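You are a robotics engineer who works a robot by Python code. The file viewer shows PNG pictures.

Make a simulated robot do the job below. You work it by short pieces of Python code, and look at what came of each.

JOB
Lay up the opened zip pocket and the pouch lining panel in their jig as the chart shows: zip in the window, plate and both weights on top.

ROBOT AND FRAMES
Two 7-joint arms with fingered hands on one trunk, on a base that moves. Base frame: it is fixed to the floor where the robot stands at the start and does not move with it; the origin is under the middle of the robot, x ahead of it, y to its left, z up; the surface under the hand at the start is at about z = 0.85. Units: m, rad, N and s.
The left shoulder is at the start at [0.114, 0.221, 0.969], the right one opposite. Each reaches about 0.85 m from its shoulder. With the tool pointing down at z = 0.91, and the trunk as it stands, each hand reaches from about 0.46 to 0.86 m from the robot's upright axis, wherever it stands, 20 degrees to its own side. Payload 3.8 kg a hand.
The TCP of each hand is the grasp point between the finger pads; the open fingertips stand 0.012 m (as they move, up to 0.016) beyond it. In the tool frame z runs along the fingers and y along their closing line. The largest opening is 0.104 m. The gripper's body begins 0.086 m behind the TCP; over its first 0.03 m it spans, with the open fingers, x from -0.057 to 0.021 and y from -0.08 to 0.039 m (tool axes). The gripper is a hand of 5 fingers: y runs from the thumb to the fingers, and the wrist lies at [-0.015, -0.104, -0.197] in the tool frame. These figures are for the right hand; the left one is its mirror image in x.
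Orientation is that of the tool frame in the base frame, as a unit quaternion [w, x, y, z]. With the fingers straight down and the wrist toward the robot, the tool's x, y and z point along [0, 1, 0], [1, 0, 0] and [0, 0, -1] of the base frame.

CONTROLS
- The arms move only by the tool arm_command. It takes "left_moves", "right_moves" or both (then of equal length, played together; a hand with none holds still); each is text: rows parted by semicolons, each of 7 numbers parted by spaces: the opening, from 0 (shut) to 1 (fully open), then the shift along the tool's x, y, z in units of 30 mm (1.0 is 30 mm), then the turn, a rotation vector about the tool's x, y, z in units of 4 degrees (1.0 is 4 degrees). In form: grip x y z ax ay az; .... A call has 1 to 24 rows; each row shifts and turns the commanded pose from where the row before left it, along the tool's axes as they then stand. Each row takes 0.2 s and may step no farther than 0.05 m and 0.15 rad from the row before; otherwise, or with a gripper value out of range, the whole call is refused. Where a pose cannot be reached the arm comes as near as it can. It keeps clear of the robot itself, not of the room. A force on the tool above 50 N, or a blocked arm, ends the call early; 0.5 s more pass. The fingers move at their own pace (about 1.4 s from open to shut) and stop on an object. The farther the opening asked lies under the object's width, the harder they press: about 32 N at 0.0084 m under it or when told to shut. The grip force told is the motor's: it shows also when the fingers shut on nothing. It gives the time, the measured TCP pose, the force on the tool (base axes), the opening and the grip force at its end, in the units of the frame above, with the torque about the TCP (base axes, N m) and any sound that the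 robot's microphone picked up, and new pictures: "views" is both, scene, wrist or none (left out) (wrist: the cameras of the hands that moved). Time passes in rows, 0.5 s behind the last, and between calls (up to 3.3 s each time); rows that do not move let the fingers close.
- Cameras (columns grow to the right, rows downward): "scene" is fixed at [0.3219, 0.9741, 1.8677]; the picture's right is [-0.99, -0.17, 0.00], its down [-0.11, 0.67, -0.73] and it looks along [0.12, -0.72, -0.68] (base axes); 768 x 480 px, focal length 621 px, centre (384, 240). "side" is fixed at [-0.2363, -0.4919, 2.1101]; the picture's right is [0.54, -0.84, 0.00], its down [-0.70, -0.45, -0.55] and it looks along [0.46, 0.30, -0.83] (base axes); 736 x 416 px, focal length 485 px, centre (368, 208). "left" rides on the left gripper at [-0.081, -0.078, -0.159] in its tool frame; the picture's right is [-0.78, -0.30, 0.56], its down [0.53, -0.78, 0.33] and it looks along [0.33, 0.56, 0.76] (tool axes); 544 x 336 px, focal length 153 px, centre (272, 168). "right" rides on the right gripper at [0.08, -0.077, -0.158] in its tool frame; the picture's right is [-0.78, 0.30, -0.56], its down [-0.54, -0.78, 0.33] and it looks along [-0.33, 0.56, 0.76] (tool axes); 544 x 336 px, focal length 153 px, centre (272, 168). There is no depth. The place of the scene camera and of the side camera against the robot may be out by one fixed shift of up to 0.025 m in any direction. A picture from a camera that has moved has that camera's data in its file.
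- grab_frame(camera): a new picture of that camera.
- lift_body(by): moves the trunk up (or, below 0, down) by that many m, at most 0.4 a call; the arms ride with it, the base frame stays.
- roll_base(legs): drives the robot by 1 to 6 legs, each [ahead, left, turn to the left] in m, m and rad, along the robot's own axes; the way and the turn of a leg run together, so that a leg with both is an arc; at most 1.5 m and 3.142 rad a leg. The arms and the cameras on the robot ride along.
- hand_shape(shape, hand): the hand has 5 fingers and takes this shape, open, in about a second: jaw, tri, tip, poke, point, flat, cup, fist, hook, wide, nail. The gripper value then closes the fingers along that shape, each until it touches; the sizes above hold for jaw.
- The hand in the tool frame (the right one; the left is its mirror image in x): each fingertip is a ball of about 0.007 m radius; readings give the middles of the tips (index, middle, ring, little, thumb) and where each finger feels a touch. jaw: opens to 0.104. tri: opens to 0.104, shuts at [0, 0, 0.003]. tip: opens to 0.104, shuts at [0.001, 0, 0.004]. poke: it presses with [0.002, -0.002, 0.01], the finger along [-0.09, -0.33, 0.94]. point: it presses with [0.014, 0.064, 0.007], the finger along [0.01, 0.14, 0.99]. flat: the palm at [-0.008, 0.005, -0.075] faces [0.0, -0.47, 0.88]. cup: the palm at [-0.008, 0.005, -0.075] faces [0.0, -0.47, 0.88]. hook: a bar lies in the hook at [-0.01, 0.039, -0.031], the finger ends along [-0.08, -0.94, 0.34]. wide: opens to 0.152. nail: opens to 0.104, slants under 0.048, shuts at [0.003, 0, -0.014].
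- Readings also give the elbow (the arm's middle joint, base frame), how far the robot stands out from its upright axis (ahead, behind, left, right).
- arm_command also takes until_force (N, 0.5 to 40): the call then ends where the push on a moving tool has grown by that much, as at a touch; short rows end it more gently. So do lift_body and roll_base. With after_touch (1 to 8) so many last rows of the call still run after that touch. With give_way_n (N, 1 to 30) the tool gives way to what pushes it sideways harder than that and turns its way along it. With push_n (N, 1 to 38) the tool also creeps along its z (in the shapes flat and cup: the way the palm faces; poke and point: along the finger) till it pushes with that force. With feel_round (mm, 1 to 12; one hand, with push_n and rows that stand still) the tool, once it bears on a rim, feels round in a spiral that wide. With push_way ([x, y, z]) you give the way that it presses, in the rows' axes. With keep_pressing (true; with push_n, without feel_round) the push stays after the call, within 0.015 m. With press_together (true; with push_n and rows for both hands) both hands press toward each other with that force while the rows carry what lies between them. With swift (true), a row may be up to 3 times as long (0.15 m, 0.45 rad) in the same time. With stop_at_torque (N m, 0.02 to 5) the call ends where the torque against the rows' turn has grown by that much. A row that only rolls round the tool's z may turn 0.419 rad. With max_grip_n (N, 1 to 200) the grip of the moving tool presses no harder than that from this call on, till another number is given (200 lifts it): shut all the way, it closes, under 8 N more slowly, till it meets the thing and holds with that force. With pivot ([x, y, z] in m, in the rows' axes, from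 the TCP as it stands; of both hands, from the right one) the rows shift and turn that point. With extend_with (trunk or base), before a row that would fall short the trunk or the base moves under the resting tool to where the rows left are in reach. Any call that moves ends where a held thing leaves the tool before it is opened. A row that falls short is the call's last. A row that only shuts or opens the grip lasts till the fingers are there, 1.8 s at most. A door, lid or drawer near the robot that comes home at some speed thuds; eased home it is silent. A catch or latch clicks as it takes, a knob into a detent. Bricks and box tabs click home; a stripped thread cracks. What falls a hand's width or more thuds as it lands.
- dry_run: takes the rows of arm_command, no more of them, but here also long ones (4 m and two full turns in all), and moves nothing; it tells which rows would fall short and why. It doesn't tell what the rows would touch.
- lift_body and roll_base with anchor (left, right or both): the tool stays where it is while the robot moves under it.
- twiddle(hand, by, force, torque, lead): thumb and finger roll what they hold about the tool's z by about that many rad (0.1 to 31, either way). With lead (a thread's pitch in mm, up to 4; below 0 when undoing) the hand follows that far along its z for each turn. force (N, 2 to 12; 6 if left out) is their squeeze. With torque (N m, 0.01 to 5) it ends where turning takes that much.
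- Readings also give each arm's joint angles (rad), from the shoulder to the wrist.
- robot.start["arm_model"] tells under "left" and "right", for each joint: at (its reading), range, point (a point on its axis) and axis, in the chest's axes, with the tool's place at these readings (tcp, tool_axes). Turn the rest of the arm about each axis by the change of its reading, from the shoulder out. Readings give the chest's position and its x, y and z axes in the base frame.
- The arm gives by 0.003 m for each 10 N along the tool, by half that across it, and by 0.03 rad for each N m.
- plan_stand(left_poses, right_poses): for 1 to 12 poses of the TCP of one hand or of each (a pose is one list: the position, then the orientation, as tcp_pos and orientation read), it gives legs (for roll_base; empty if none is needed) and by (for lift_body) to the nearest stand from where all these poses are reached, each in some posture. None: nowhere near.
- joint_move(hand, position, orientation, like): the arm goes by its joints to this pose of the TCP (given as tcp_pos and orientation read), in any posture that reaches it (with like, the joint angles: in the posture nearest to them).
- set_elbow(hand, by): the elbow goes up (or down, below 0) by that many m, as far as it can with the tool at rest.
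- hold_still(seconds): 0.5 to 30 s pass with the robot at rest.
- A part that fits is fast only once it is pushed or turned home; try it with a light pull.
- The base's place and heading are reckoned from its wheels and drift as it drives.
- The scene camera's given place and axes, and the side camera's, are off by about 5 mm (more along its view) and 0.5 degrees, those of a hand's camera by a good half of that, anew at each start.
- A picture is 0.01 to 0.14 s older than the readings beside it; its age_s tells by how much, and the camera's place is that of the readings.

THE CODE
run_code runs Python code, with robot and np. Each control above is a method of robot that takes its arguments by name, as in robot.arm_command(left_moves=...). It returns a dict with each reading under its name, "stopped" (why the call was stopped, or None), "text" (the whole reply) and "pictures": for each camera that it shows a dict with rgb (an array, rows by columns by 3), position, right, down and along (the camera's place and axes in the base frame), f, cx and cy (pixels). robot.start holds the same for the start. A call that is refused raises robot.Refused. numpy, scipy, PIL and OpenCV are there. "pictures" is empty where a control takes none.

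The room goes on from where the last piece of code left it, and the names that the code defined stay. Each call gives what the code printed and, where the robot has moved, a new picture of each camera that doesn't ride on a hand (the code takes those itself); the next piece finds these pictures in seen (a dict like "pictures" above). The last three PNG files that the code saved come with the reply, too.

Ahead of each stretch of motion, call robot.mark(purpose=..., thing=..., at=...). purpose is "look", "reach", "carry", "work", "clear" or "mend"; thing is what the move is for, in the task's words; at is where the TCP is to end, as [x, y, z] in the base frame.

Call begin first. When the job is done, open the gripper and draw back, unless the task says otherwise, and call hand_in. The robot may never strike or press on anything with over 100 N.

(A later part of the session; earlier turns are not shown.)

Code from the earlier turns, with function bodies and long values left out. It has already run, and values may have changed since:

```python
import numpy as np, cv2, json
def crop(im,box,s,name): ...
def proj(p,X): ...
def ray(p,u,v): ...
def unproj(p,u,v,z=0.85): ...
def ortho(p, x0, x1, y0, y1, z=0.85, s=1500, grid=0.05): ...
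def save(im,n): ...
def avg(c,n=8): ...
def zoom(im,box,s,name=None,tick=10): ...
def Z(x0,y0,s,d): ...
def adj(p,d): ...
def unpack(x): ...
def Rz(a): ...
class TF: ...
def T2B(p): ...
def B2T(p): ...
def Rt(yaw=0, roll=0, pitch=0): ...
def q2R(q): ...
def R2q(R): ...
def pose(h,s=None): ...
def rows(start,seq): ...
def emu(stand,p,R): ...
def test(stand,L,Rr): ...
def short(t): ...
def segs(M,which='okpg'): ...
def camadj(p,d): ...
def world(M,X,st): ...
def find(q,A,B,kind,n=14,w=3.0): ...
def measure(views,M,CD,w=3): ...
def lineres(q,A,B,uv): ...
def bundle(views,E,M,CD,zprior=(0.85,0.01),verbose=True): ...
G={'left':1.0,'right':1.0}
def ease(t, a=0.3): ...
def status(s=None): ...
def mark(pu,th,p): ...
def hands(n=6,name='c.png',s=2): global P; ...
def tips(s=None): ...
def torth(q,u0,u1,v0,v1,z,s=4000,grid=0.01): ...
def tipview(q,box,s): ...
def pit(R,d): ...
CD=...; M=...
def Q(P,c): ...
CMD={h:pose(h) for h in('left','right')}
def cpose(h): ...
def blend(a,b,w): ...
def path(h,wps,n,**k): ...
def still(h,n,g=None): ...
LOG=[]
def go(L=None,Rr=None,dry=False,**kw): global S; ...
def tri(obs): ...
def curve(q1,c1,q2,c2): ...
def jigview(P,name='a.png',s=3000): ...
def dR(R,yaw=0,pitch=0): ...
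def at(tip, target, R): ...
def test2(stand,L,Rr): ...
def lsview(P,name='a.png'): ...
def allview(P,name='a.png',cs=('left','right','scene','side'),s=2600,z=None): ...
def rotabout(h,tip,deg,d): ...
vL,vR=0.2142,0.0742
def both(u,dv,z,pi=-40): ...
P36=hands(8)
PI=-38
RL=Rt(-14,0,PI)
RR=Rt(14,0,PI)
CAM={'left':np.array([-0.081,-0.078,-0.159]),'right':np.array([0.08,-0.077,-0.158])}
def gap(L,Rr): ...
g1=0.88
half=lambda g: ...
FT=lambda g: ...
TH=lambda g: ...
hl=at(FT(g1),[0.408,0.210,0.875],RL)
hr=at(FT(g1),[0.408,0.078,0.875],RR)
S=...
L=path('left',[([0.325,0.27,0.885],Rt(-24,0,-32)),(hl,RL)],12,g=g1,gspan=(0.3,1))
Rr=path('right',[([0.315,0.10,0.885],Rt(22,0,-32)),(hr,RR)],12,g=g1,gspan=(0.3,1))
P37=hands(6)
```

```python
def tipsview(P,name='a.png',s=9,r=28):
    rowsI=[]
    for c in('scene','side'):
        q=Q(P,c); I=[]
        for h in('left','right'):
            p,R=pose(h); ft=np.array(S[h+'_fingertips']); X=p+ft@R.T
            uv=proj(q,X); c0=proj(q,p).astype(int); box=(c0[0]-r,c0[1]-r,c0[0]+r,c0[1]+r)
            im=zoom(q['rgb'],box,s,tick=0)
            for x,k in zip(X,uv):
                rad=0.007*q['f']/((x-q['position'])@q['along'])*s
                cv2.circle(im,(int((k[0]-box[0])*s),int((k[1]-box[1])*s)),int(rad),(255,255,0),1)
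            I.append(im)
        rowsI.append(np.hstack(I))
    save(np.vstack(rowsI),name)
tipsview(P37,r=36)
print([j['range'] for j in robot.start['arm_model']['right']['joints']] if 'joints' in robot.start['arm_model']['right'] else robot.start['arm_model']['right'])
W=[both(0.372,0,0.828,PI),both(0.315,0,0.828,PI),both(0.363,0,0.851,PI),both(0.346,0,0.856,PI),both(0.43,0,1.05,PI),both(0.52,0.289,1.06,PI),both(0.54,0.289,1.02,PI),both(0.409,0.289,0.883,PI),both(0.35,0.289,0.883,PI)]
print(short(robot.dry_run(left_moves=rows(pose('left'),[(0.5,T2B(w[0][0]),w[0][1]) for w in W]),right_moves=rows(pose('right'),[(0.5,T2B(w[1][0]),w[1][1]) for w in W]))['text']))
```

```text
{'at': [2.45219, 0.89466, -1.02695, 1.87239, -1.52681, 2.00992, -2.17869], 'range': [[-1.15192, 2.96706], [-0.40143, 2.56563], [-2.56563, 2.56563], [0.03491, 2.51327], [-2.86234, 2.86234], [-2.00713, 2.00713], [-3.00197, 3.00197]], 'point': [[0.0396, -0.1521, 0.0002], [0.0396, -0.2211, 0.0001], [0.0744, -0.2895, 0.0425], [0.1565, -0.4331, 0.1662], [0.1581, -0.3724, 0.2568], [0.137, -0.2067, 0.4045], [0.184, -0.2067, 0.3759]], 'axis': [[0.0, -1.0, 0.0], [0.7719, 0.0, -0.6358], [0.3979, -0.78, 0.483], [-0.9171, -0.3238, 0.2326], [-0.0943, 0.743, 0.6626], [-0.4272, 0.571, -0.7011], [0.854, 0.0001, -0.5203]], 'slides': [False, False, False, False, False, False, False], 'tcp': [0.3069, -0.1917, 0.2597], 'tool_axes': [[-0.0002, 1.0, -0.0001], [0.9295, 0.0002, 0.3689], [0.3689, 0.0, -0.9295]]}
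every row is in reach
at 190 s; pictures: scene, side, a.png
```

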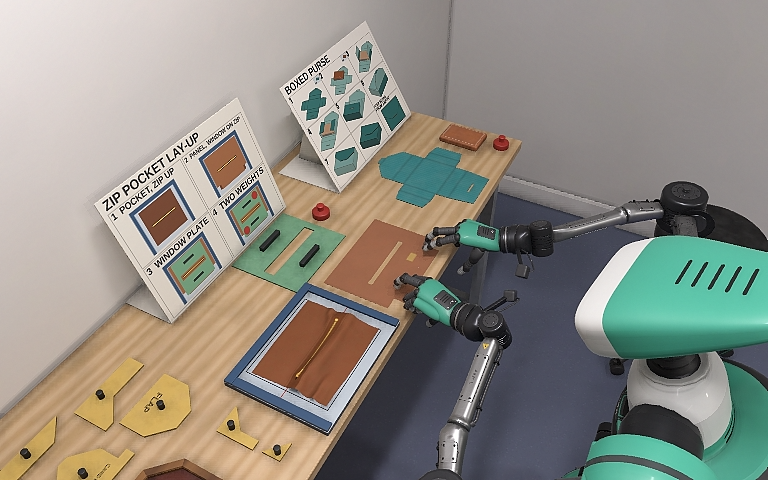

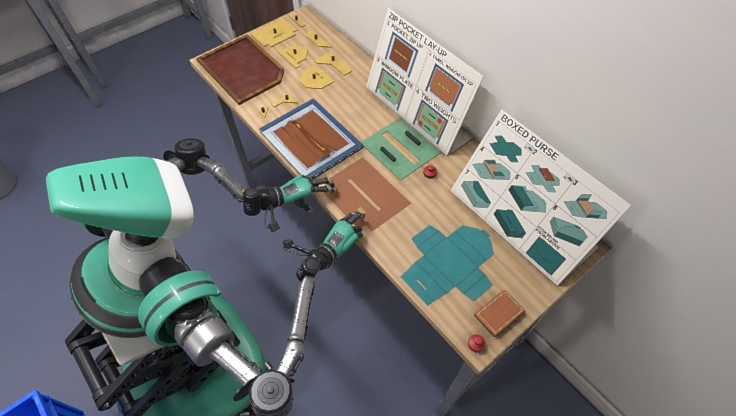

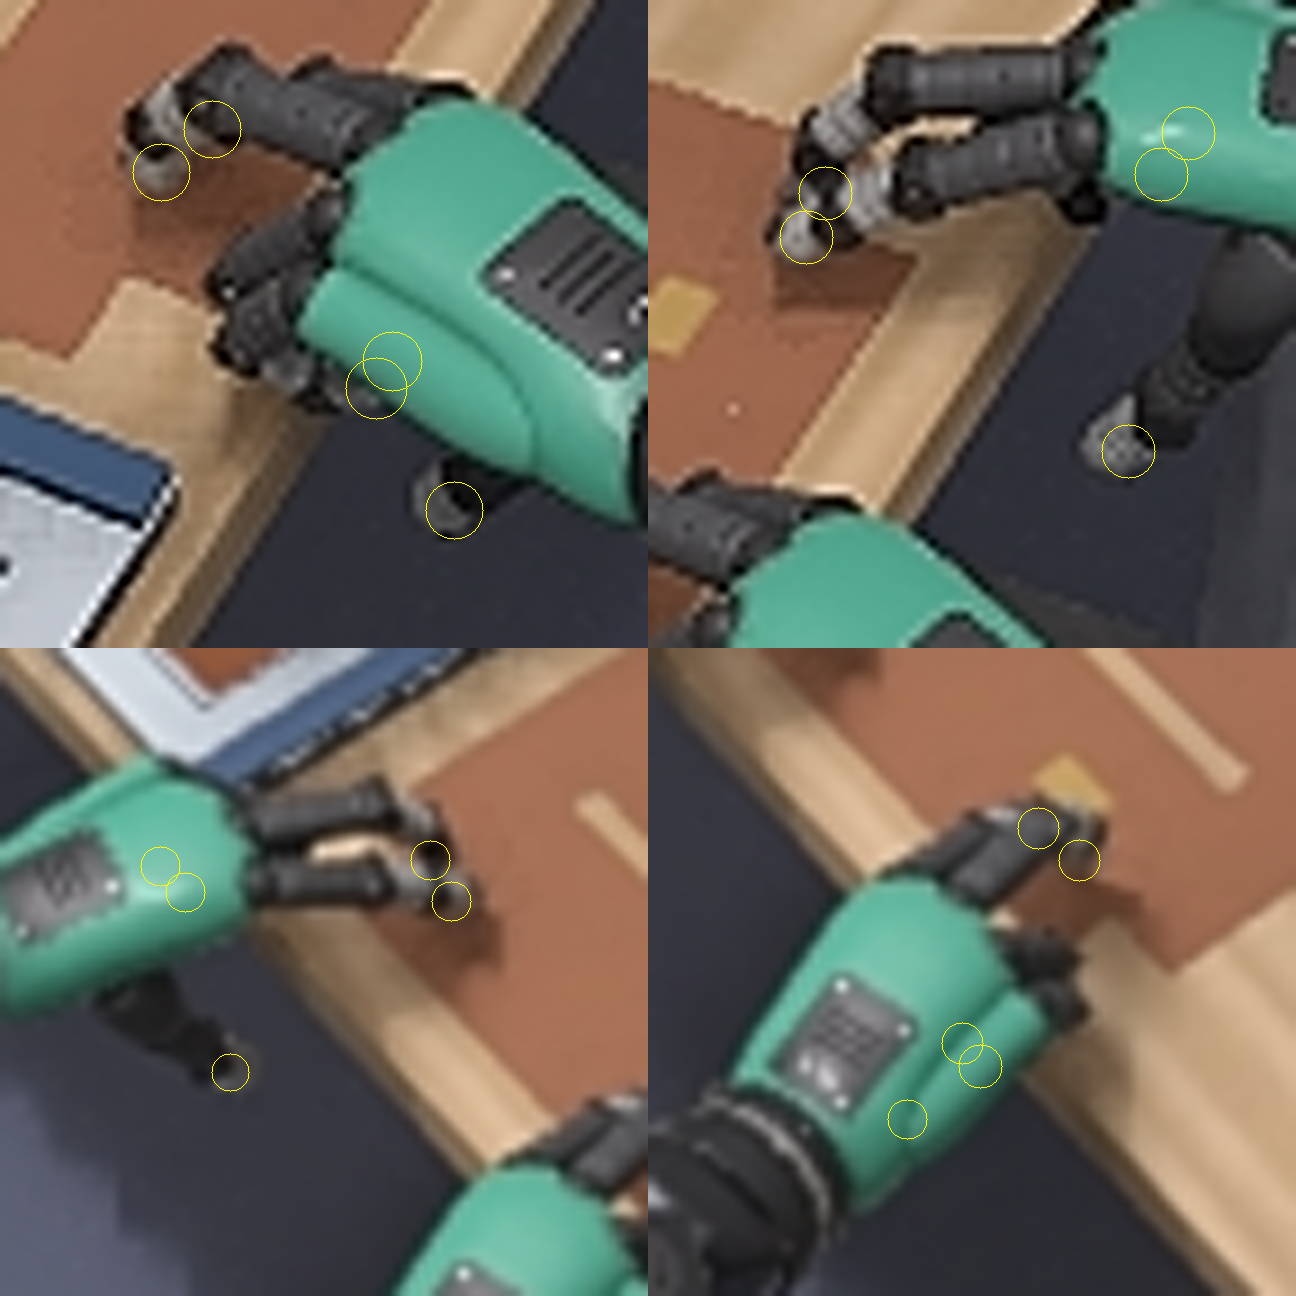

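```python
DOWN=lambda R:[float(x) for x in R.T@np.array([0,0,-1.])]
a_l=at(FT(g1),[0.416,0.210,0.860],RL); a_r=at(FT(g1),[0.416,0.078,0.860],RR)
mark('reach','pouch lining panel',(a_l+a_r)/2)
go(path('left',[(a_l,RL)],3),path('right',[(a_r,RR)],3))
mark('work','pouch lining panel',(a_l+a_r)/2-[0.03,0,0])
d=np.array([-0.028,0,0])
L=still('left',4)+path('left',[(B2T(CMD['left'][0])+d,RL)],5); Rr=still('right',4)+path('right',[(B2T(CMD['right'][0])+d,RR)],5)
def go2(L,Rr,way,**kw):
    # push along a given way: keep the commanded pose, take the depth from the reading
    global S
    S=robot.arm_command(left_moves=rows(CMD['left'],L),right_moves=rows(CMD['right'],Rr),push_way=way,**kw); LOG.append(S)
    for h,q in(('left',L),('right',Rr)):
        G[h]=q[-1][0]; m=pose(h); t=(q[-1][1],q[-1][2]); z=t[1]@np.array(way)
        CMD[h]=m if S['stopped'] else (t[0]+z*((m[0]-t[0])@z+0.0003*kw['push_n']),t[1])
    status()
go2(L,Rr,DOWN(RL),push_n=4)
P38=hands(4)
save(np.hstack([torth(Q(P38,c),0.30,0.60,0.0,0.30,0.851,2400) for c in('scene','side')]),'a.png')
```

```text
t 190.9 stopped: None
left tcp [0.3719 0.2188 0.8296] ypr [-14.2  -0.2 -38.1] F [ 0.5696  0.1886 -1.1   ] T [-0.019  -0.0063  0.03  ] w 0.0916 gf 0.0
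   index [0.4121 0.1986 0.8584] thumb [0.332  0.2281 0.7937] tool [-0.0098  0.0523  0.0045] [-0.0006 -0.0544  0.0029] q [1.559, 0.391, -1.361, 1.955, 0.01, -1.311, 1.306]
right tcp [0.3734 0.0663 0.8302] ypr [ 14.2   0.  -38. ] F [-0.5375  0.0327  1.    ] T [-0.0031  0.0095  0.01  ] w 0.0902 gf 0.1
   index [0.4145 0.0853 0.8599] thumb [0.3335 0.0563 0.7948] tool [0.0083 0.0534 0.004 ] [ 0.     -0.0542  0.0026] q [1.182, 1.422, -0.939, 2.234, -2.868, 0.574, -1.92]
  > left joints allow a turn about the tool's z of: [1.222, -1.396]
  > right joints allow a turn about the tool's z of: [0.0, -0.175]
t 193.2 stopped: None
left tcp [0.3434 0.2188 0.8266] ypr [-14.   -0.2 -38.3] F [1.4233 0.1553 4.6   ] T [-0.0288 -0.1675  0.02  ] w 0.0927 gf 0.1
   index [0.3845 0.2    0.8571] thumb [0.3036 0.2281 0.7906] tool [-0.0084  0.0538  0.0036] [-0.0006 -0.0544  0.0029] q [1.524, 0.4, -1.37, 2.044, -0.031, -1.386, 1.316]
right tcp [0.3449 0.0666 0.8263] ypr [ 13.7  -0.1 -38.2] F [-0.2534 -0.1892  4.3   ] T [ 0.0661 -0.1677  0.03  ] w 0.0913 gf 0.0
   index [0.3863 0.0863 0.8564] thumb [0.305  0.0568 0.7908] tool [0.0092 0.054  0.0041] [ 0.     -0.0542  0.0026] q [0.489, 1.419, -0.262, 2.334, -2.889, 0.607, -1.962]
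  > left joints allow a turn about the tool's z of: [1.396, -1.396]
  > right joints allow a turn about the tool's z of: [0.175, -0.349]
at 193 s; pictures: scene, side, c.png, a.png
```

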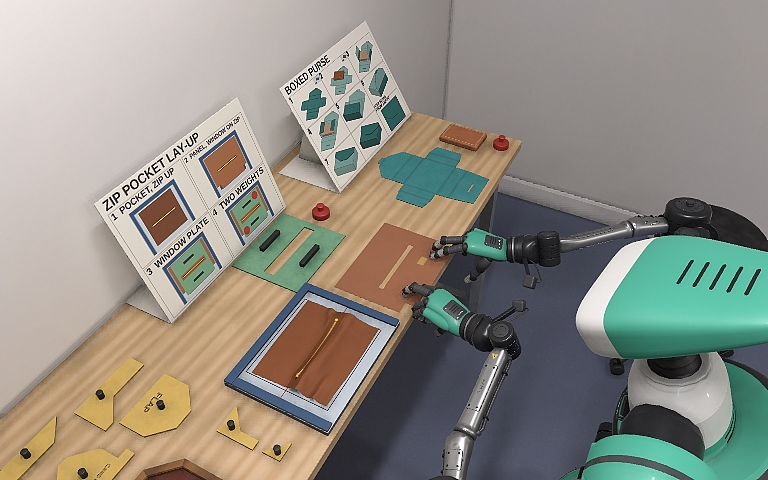

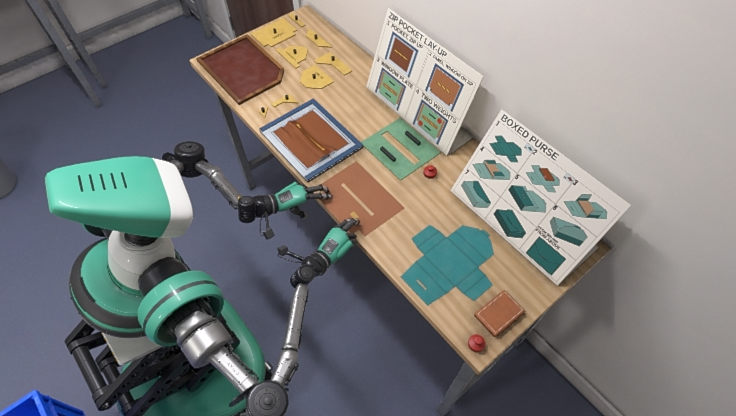

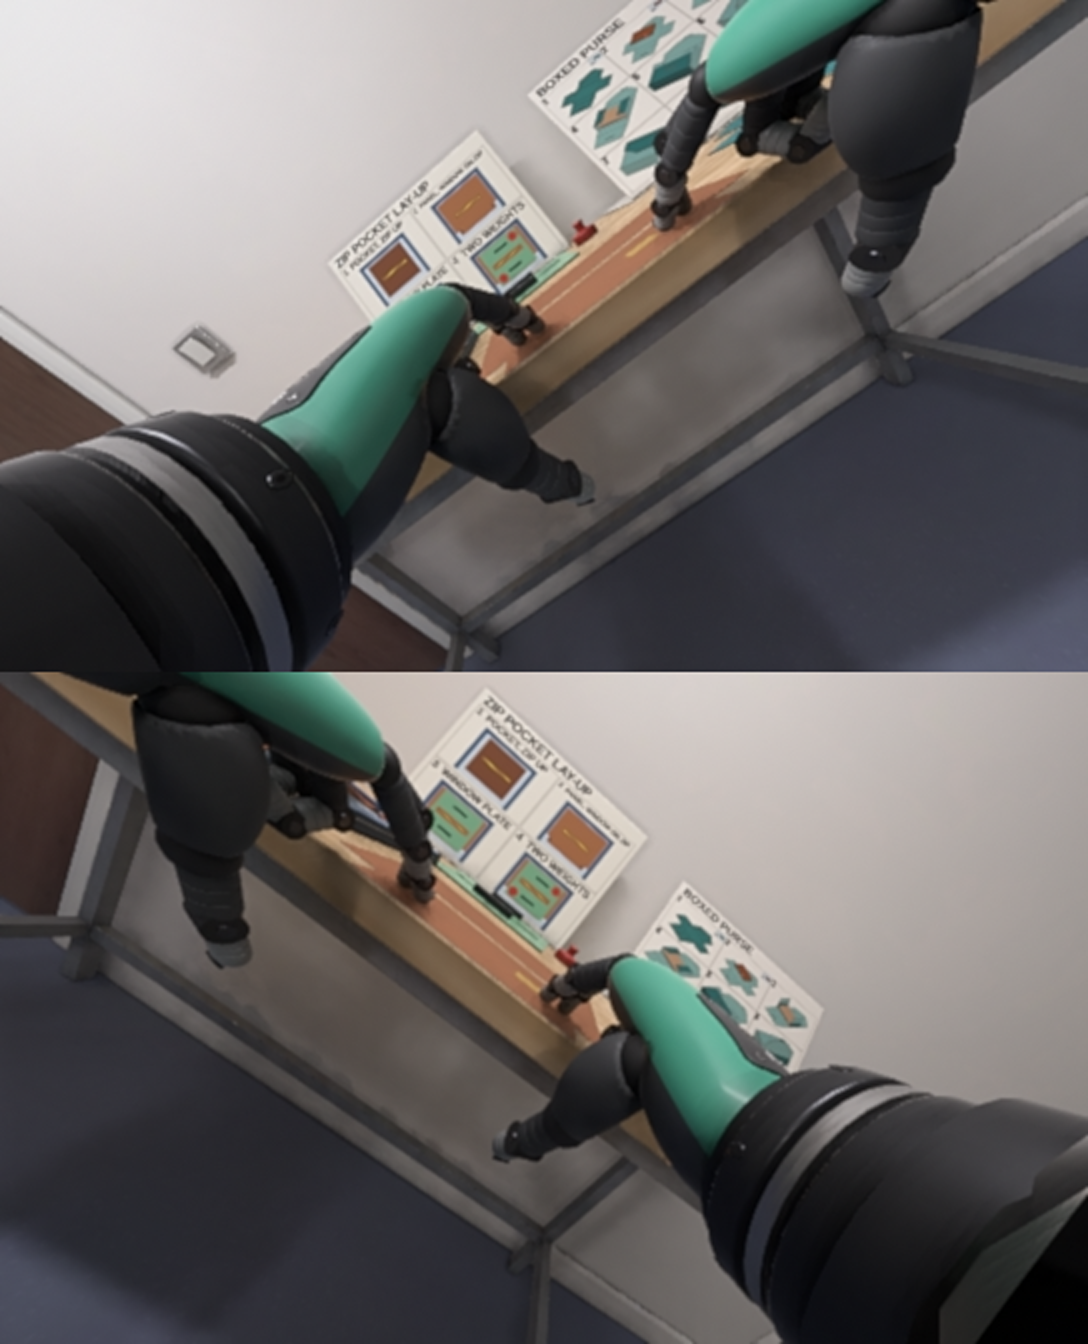

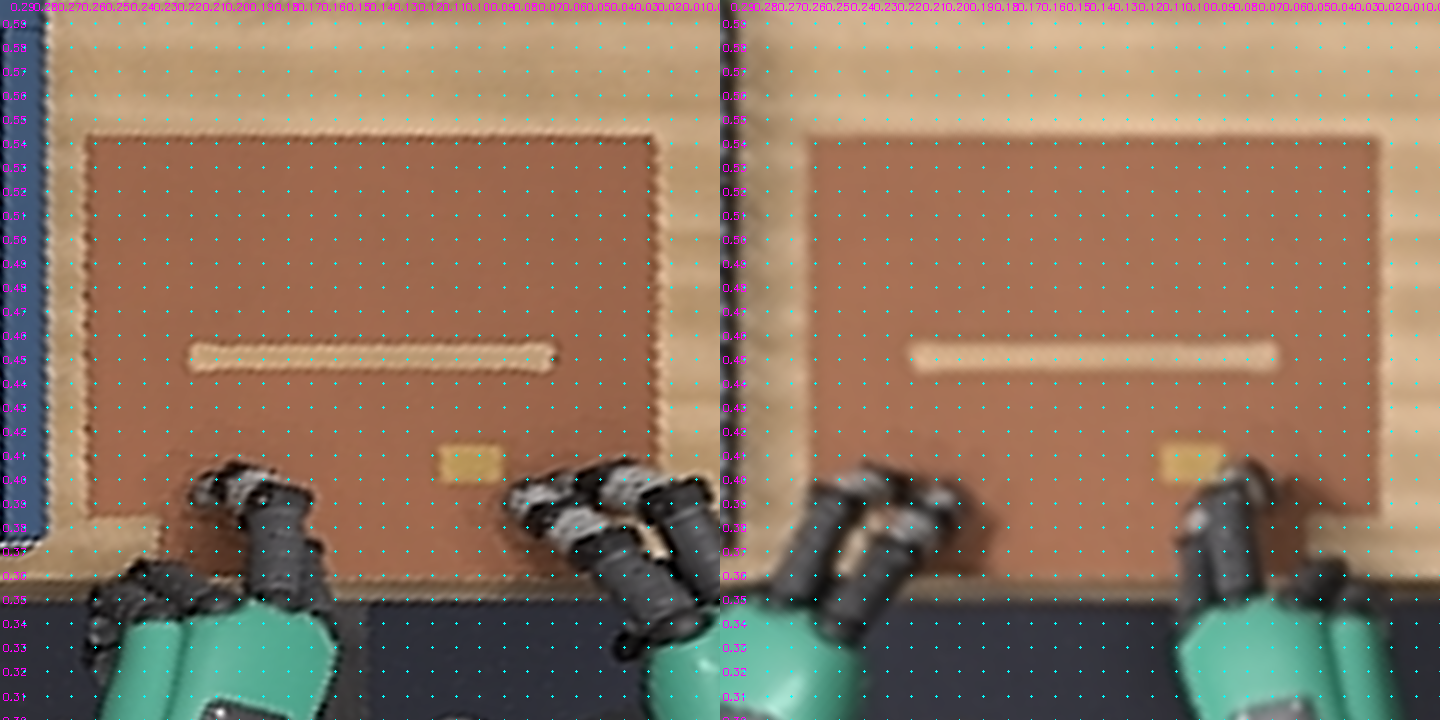

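```python
d=np.array([-0.026,0,0])
L=path('left',[(B2T(CMD['left'][0])+d,RL)],6); Rr=path('right',[(B2T(CMD['right'][0])+d,RR)],6)
go(L,Rr,dry=True)
mark('work','pouch lining panel',(B2T(L[-1][1])+B2T(Rr[-1][1]))/2)
go2(L,Rr,DOWN(RL),push_n=3.5)
P39=hands(4)
save(np.hstack([torth(Q(P39,c),0.30,0.60,0.0,0.30,0.851,2400) for c in('scene','side')]),'a.png')
save(np.vstack([zoom(P39['left']['rgb'],(220,60,440,230),4,tick=0),zoom(P39['right']['rgb'],(100,60,320,230),4,tick=0)]),'b.png')
```

```text
left max step 0.0062
right max step 0.0062
every row is in reach
t 194.9 stopped: None
left tcp [0.3178 0.2201 0.8274] ypr [-14.   -0.1 -38.2] F [ 1.043  -0.2867  3.6   ] T [-0.0351 -0.1486  0.    ] w 0.0905 gf 0.1
   index [0.3574 0.2005 0.8564] thumb [0.2779 0.2294 0.7915] tool [-0.0094  0.0518  0.0039] [-0.0006 -0.0544  0.0029] q [1.504, 0.4, -1.375, 2.121, -0.049, -1.459, 1.314]
right tcp [0.3197 0.0684 0.8272] ypr [ 13.8  -0.1 -38.3] F [0.4131 0.9795 5.1   ] T [ 0.0313 -0.1582 -0.06  ] w 0.0901 gf 0.1
   index [0.3604 0.0882 0.8574] thumb [0.28   0.0585 0.7916] tool [0.0095 0.0534 0.0037] [ 0.     -0.0542  0.0026] q [0.021, 1.361, 0.204, 2.426, -2.868, 0.628, -2.032]
  > left joints allow a turn about the tool's z of: [4.538, -1.222]
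  > right joints allow a turn about the tool's z of: [0.175, -0.349]
at 195 s; pictures: scene, side, c.png, a.png, b.png
```

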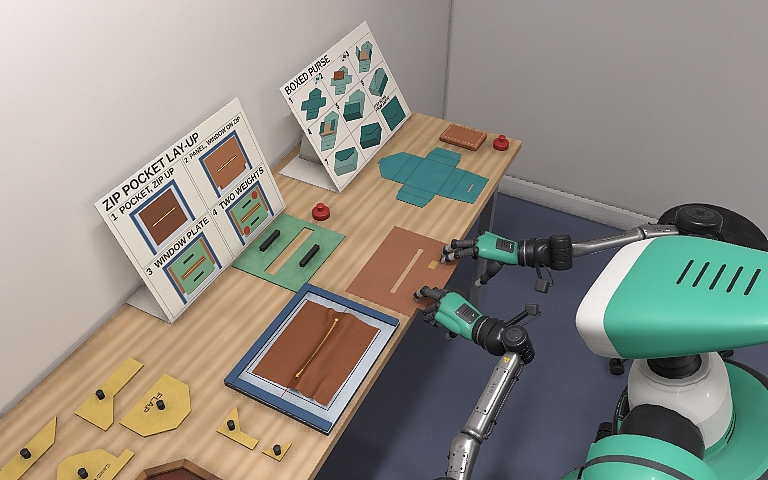

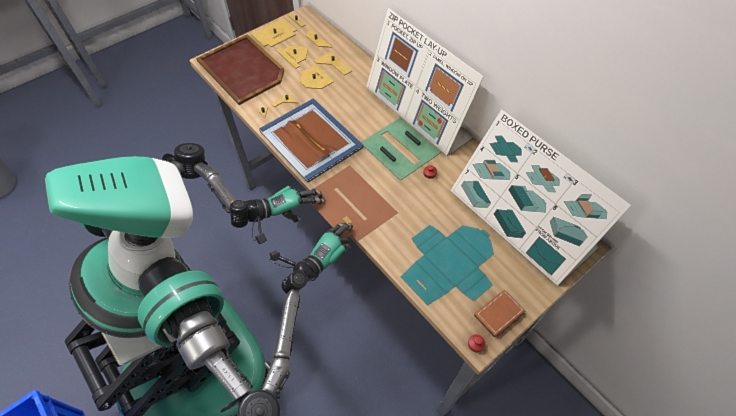

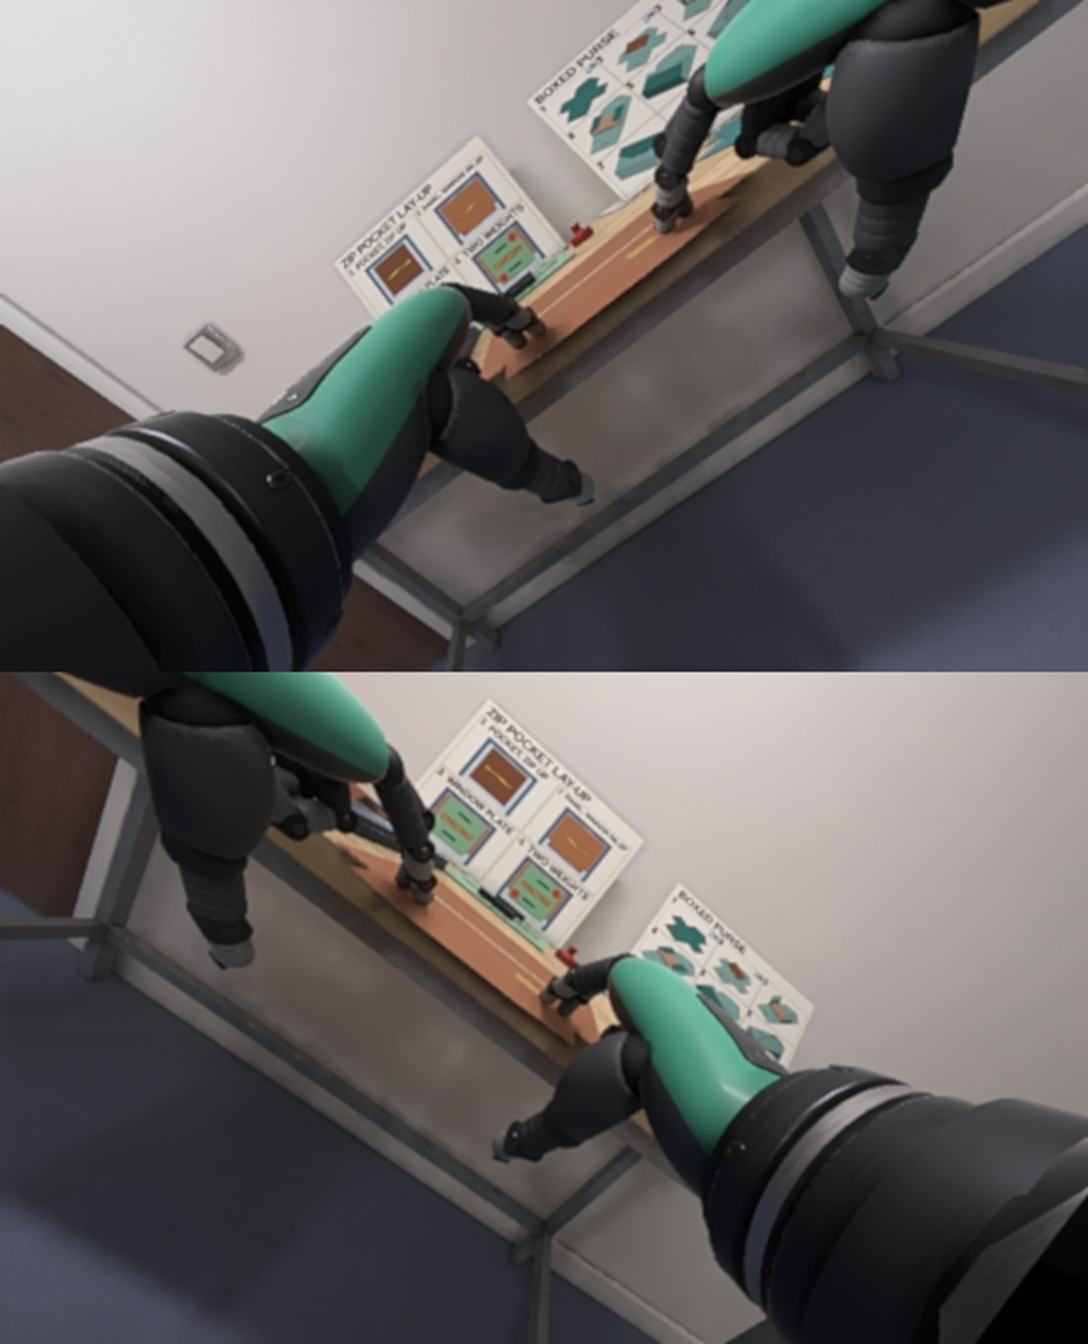

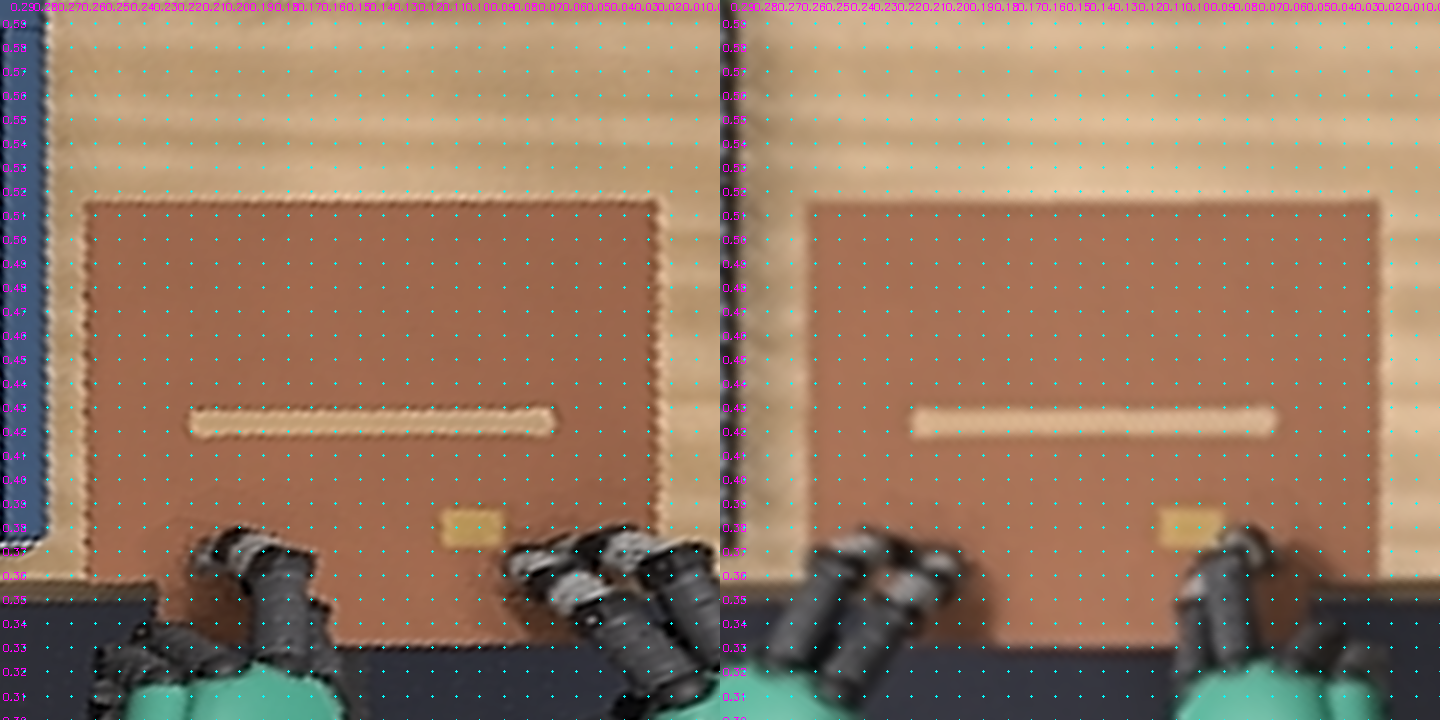

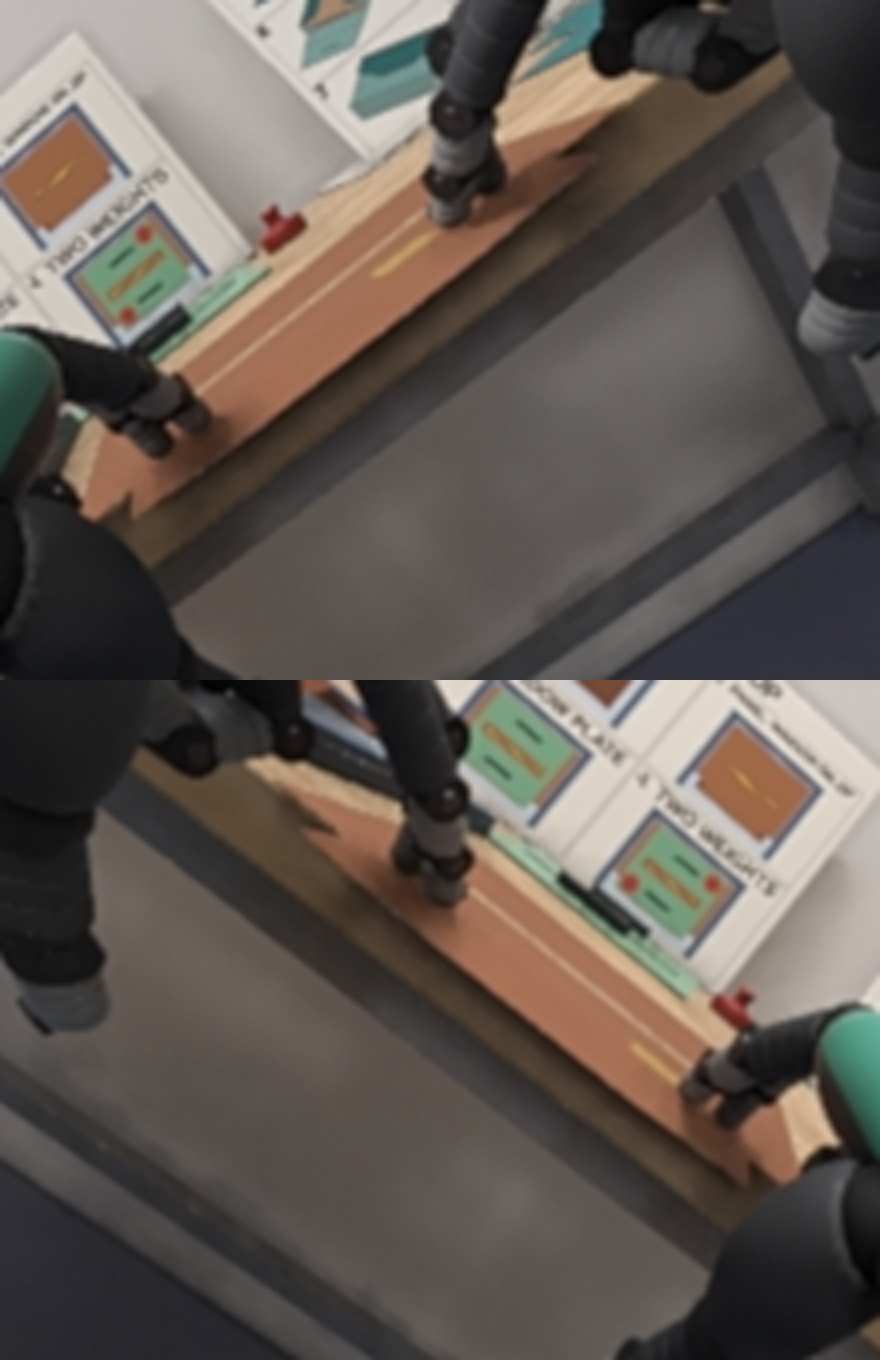

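```python
def seqF(h,R,pts,gs,lag=1):
    # pts: finger-centre places; gs: openings that go with them; the grip is told 'lag' rows later
    P_=[T2B(at(FT(g),p,R)) for p,g in zip(pts,gs)]
    P_+= [P_[-1]]*lag; gg=[gs[0]]*lag+list(gs)
    return [(float(g),p,R) for g,p in zip(gg,P_)]
out={}
gs=[0.88,0.88,0.78,0.63,0.48,0.34,0.25]
for h,R,v1 in(('left',RL,0.2142-0.0045),('right',RR,0.0742+0.0045)):
    F0=B2T(CMD[h][0]+CMD[h][1]@FT(0.88)); print(F0)
    us=np.array([F0[0],F0[0]+.001,.364,.367,.370,.372,.3728]); zs=[.861,.866,.868,.868,.867,.8655,.864]
    vs=np.linspace(F0[1],v1,7)
    out[h]=seqF(h,R,np.c_[us,vs,zs],gs)
    print('tcp',B2T(out[h][-1][1]),'thumb',B2T(out[h][-1][1]+R@TH(0.25)))
go(out['left'],out['right'],dry=True)
mark('reach','pouch lining panel',[0.346,0.144,0.857])
go(out['left'],out['right'])
P40=hands(4)
save(np.hstack([torth(Q(P40,c),0.30,0.60,0.0,0.30,0.851,2400) for c in('scene','side')]),'a.png')
save(np.vstack([zoom(P40['left']['rgb'],(220,60,440,230),4,tick=0),zoom(P40['right']['rgb'],(100,60,320,230),4,tick=0)]),'b.png')
```

```text
[0.3616 0.2094 0.8557]
tcp [0.3547 0.2142 0.8545] thumb [0.3407 0.2177 0.8394]
[0.3621 0.0777 0.8555]
tcp [0.3547 0.0742 0.8545] thumb [0.3407 0.0707 0.8394]
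left max step 0.0102
right max step 0.0102
every row is in reach
t 197.7 stopped: None
left tcp [0.3538 0.2142 0.853 ] ypr [-14.2  -0.1 -37.9] F [-0.3156  0.3169 -0.3   ] T [-0.019  -0.0063  0.01  ] w 0.0254 gf 0.0
   index [0.3688 0.2014 0.8616] thumb [0.3416 0.2174 0.84  ] tool [-0.0087  0.0192  0.004 ] [ 0.0002 -0.018   0.0025] q [1.559, 0.363, -1.3, 2.014, 0.044, -1.4, 1.248]
right tcp [0.3546 0.0751 0.8542] ypr [ 14.    0.  -37.7] F [-0.22    0.6645 -0.3   ] T [-0.0126  0.0063  0.    ] w 0.025 gf 0.0
   index [0.3705 0.088  0.8621] thumb [0.341  0.0713 0.8391] tool [0.0087 0.0195 0.0051] [-0.0004 -0.0204  0.0033] q [0.621, 1.295, -0.25, 2.323, -2.674, 0.717, -2.213]
  > left joints allow a turn about the tool's z of: [4.189, -1.396]
  > right joints allow a turn about the tool's z of: [0.349, -0.349]
at 198 s; pictures: scene, side, c.png, a.png, b.png
```

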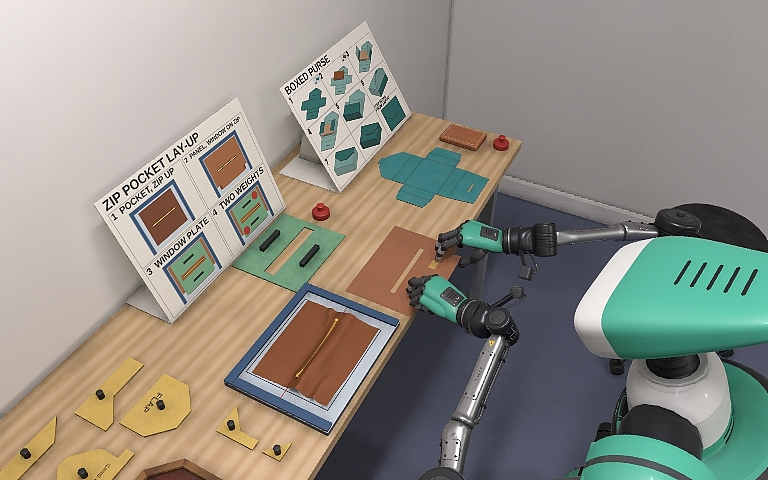

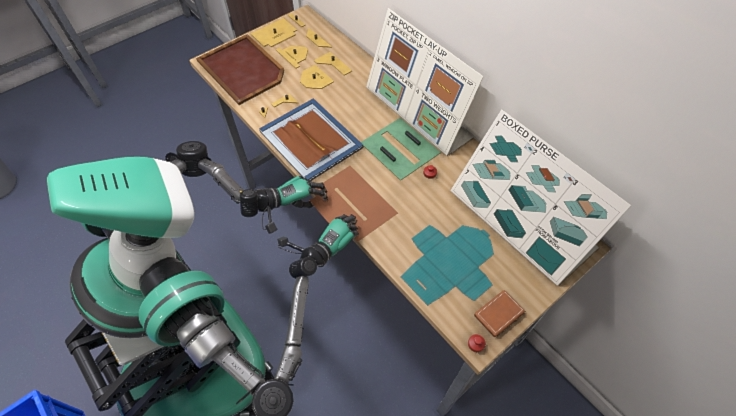

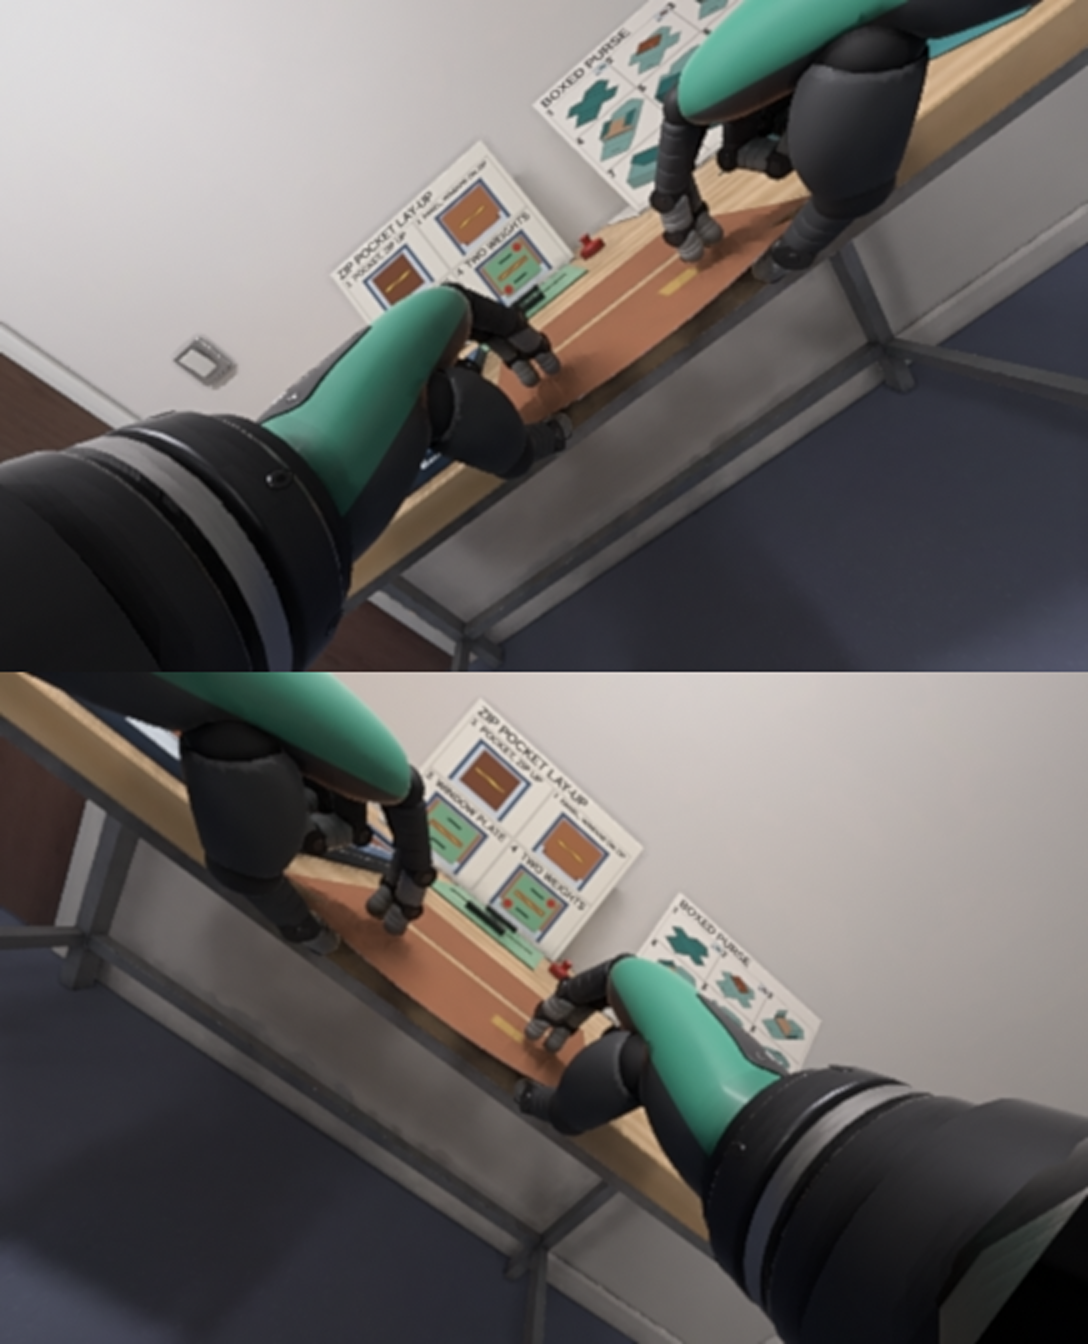

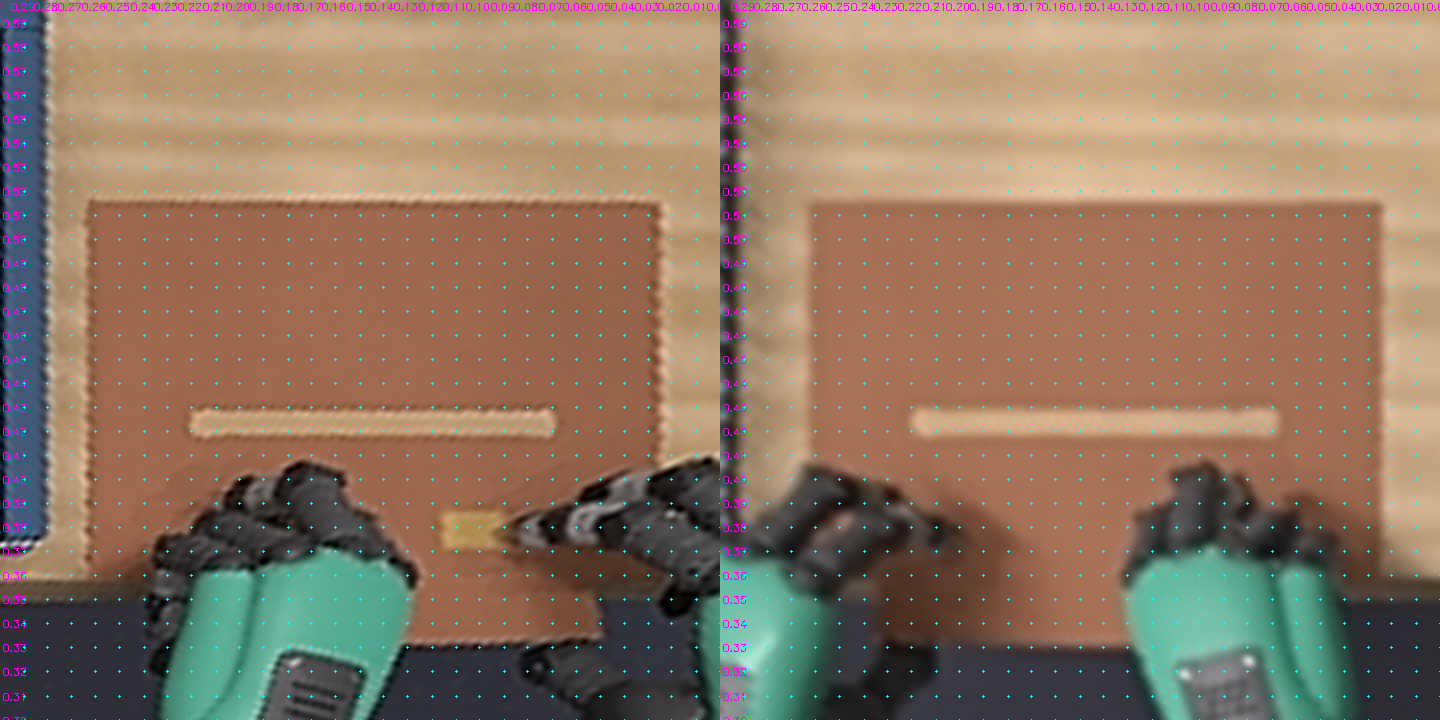

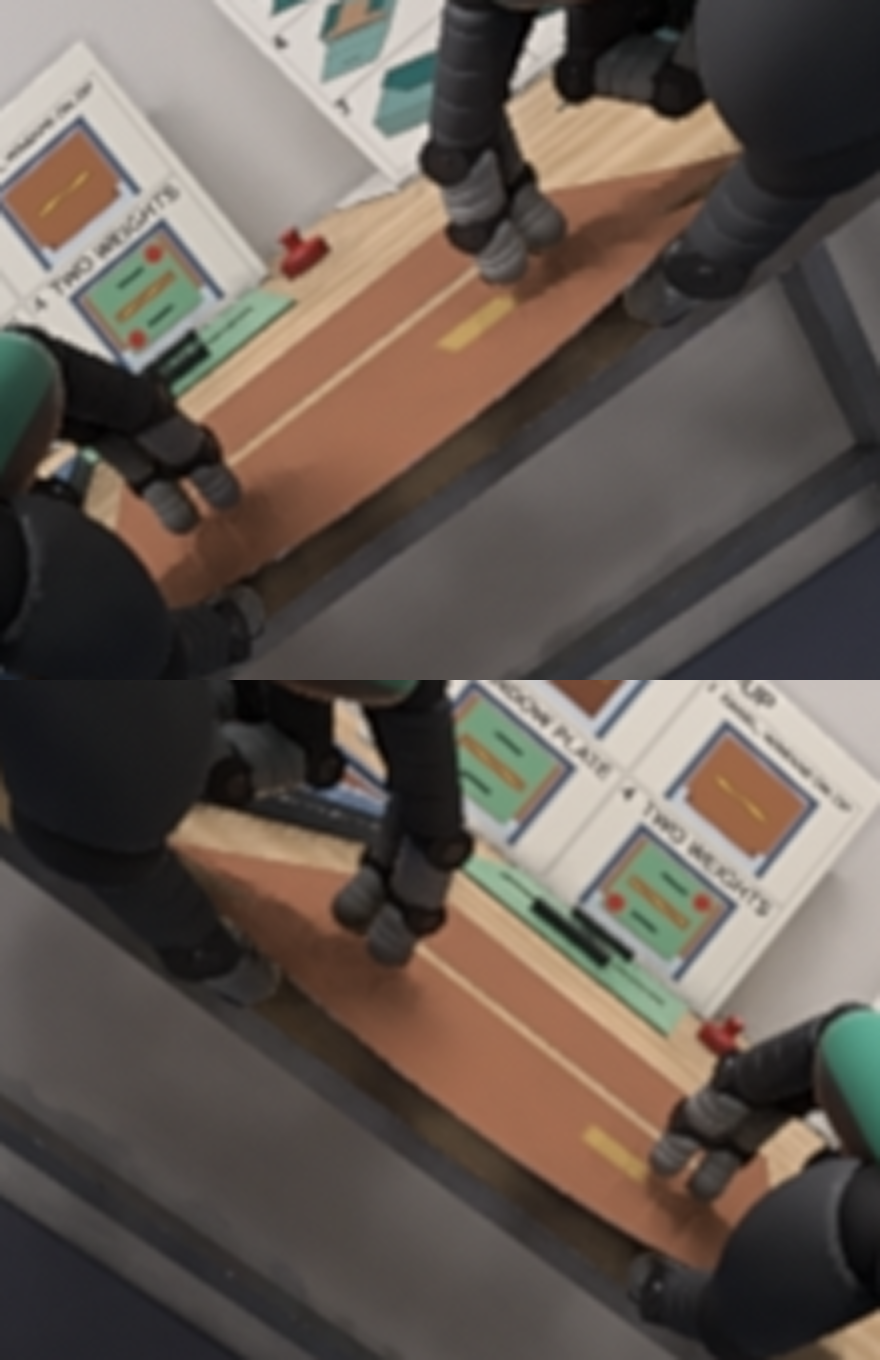

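```python
gsq=[0.25,0.19,0.13,0.07,0,0,0,0,0]
out={}
for h,R,v in(('left',RL,vL),('right',RR,vR)):
    q=path(h,[([0.3462,v,0.8585],R)],4,a=0.15); q=q+[q[-1]]*5
    out[h]=[(g,p,R_) for g,(_,p,R_) in zip(gsq,q)]
go(out['left'],out['right'],max_grip_n=8)
P41=hands(4)
save(np.hstack([torth(Q(P41,c),0.30,0.60,0.0,0.30,0.851,2400) for c in('scene','side')]),'a.png')
save(np.vstack([zoom(P41['left']['rgb'],(220,60,440,230),4,tick=0),zoom(P41['right']['rgb'],(100,60,320,230),4,tick=0)]),'b.png')
```

```text
t 200.8 stopped: None
left tcp [0.3455 0.2129 0.8608] ypr [-14.2  -0.  -37.9] F [-0.2861 -0.7268  3.7   ] T [-0.0159 -0.0474  0.    ] w 0.0 gf 7.8
   index [0.3462 0.2026 0.8578] thumb [0.3421 0.2137 0.8524] tool [-0.0098  0.0007  0.0043] [ 0.     -0.0079  0.0045] q [1.576, 0.361, -1.306, 2.039, 0.052, -1.428, 1.255]
right tcp [0.3456 0.0755 0.8599] ypr [ 13.8  -0.1 -38.1] F [-0.2835  0.5382  2.8   ] T [-0.0064 -0.0443  0.    ] w 0.0 gf 7.8
   index [0.3472 0.0855 0.8576] thumb [0.3416 0.0729 0.8507] tool [0.0094 0.0017 0.0042] [-0.0015 -0.0092  0.0045] q [0.56, 1.349, -0.19, 2.356, -2.677, 0.709, -2.159]
  > left_mean force: [-0.23, -0.53, 3.31]
  > right_mean force: [0.13, -0.04, 2.91]
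  > left joints allow a turn about the tool's z of: [4.189, -1.222]
  > right joints allow a turn about the tool's z of: [0.349, -0.349]
at 201 s; pictures: scene, side, c.png, a.png, b.png
```

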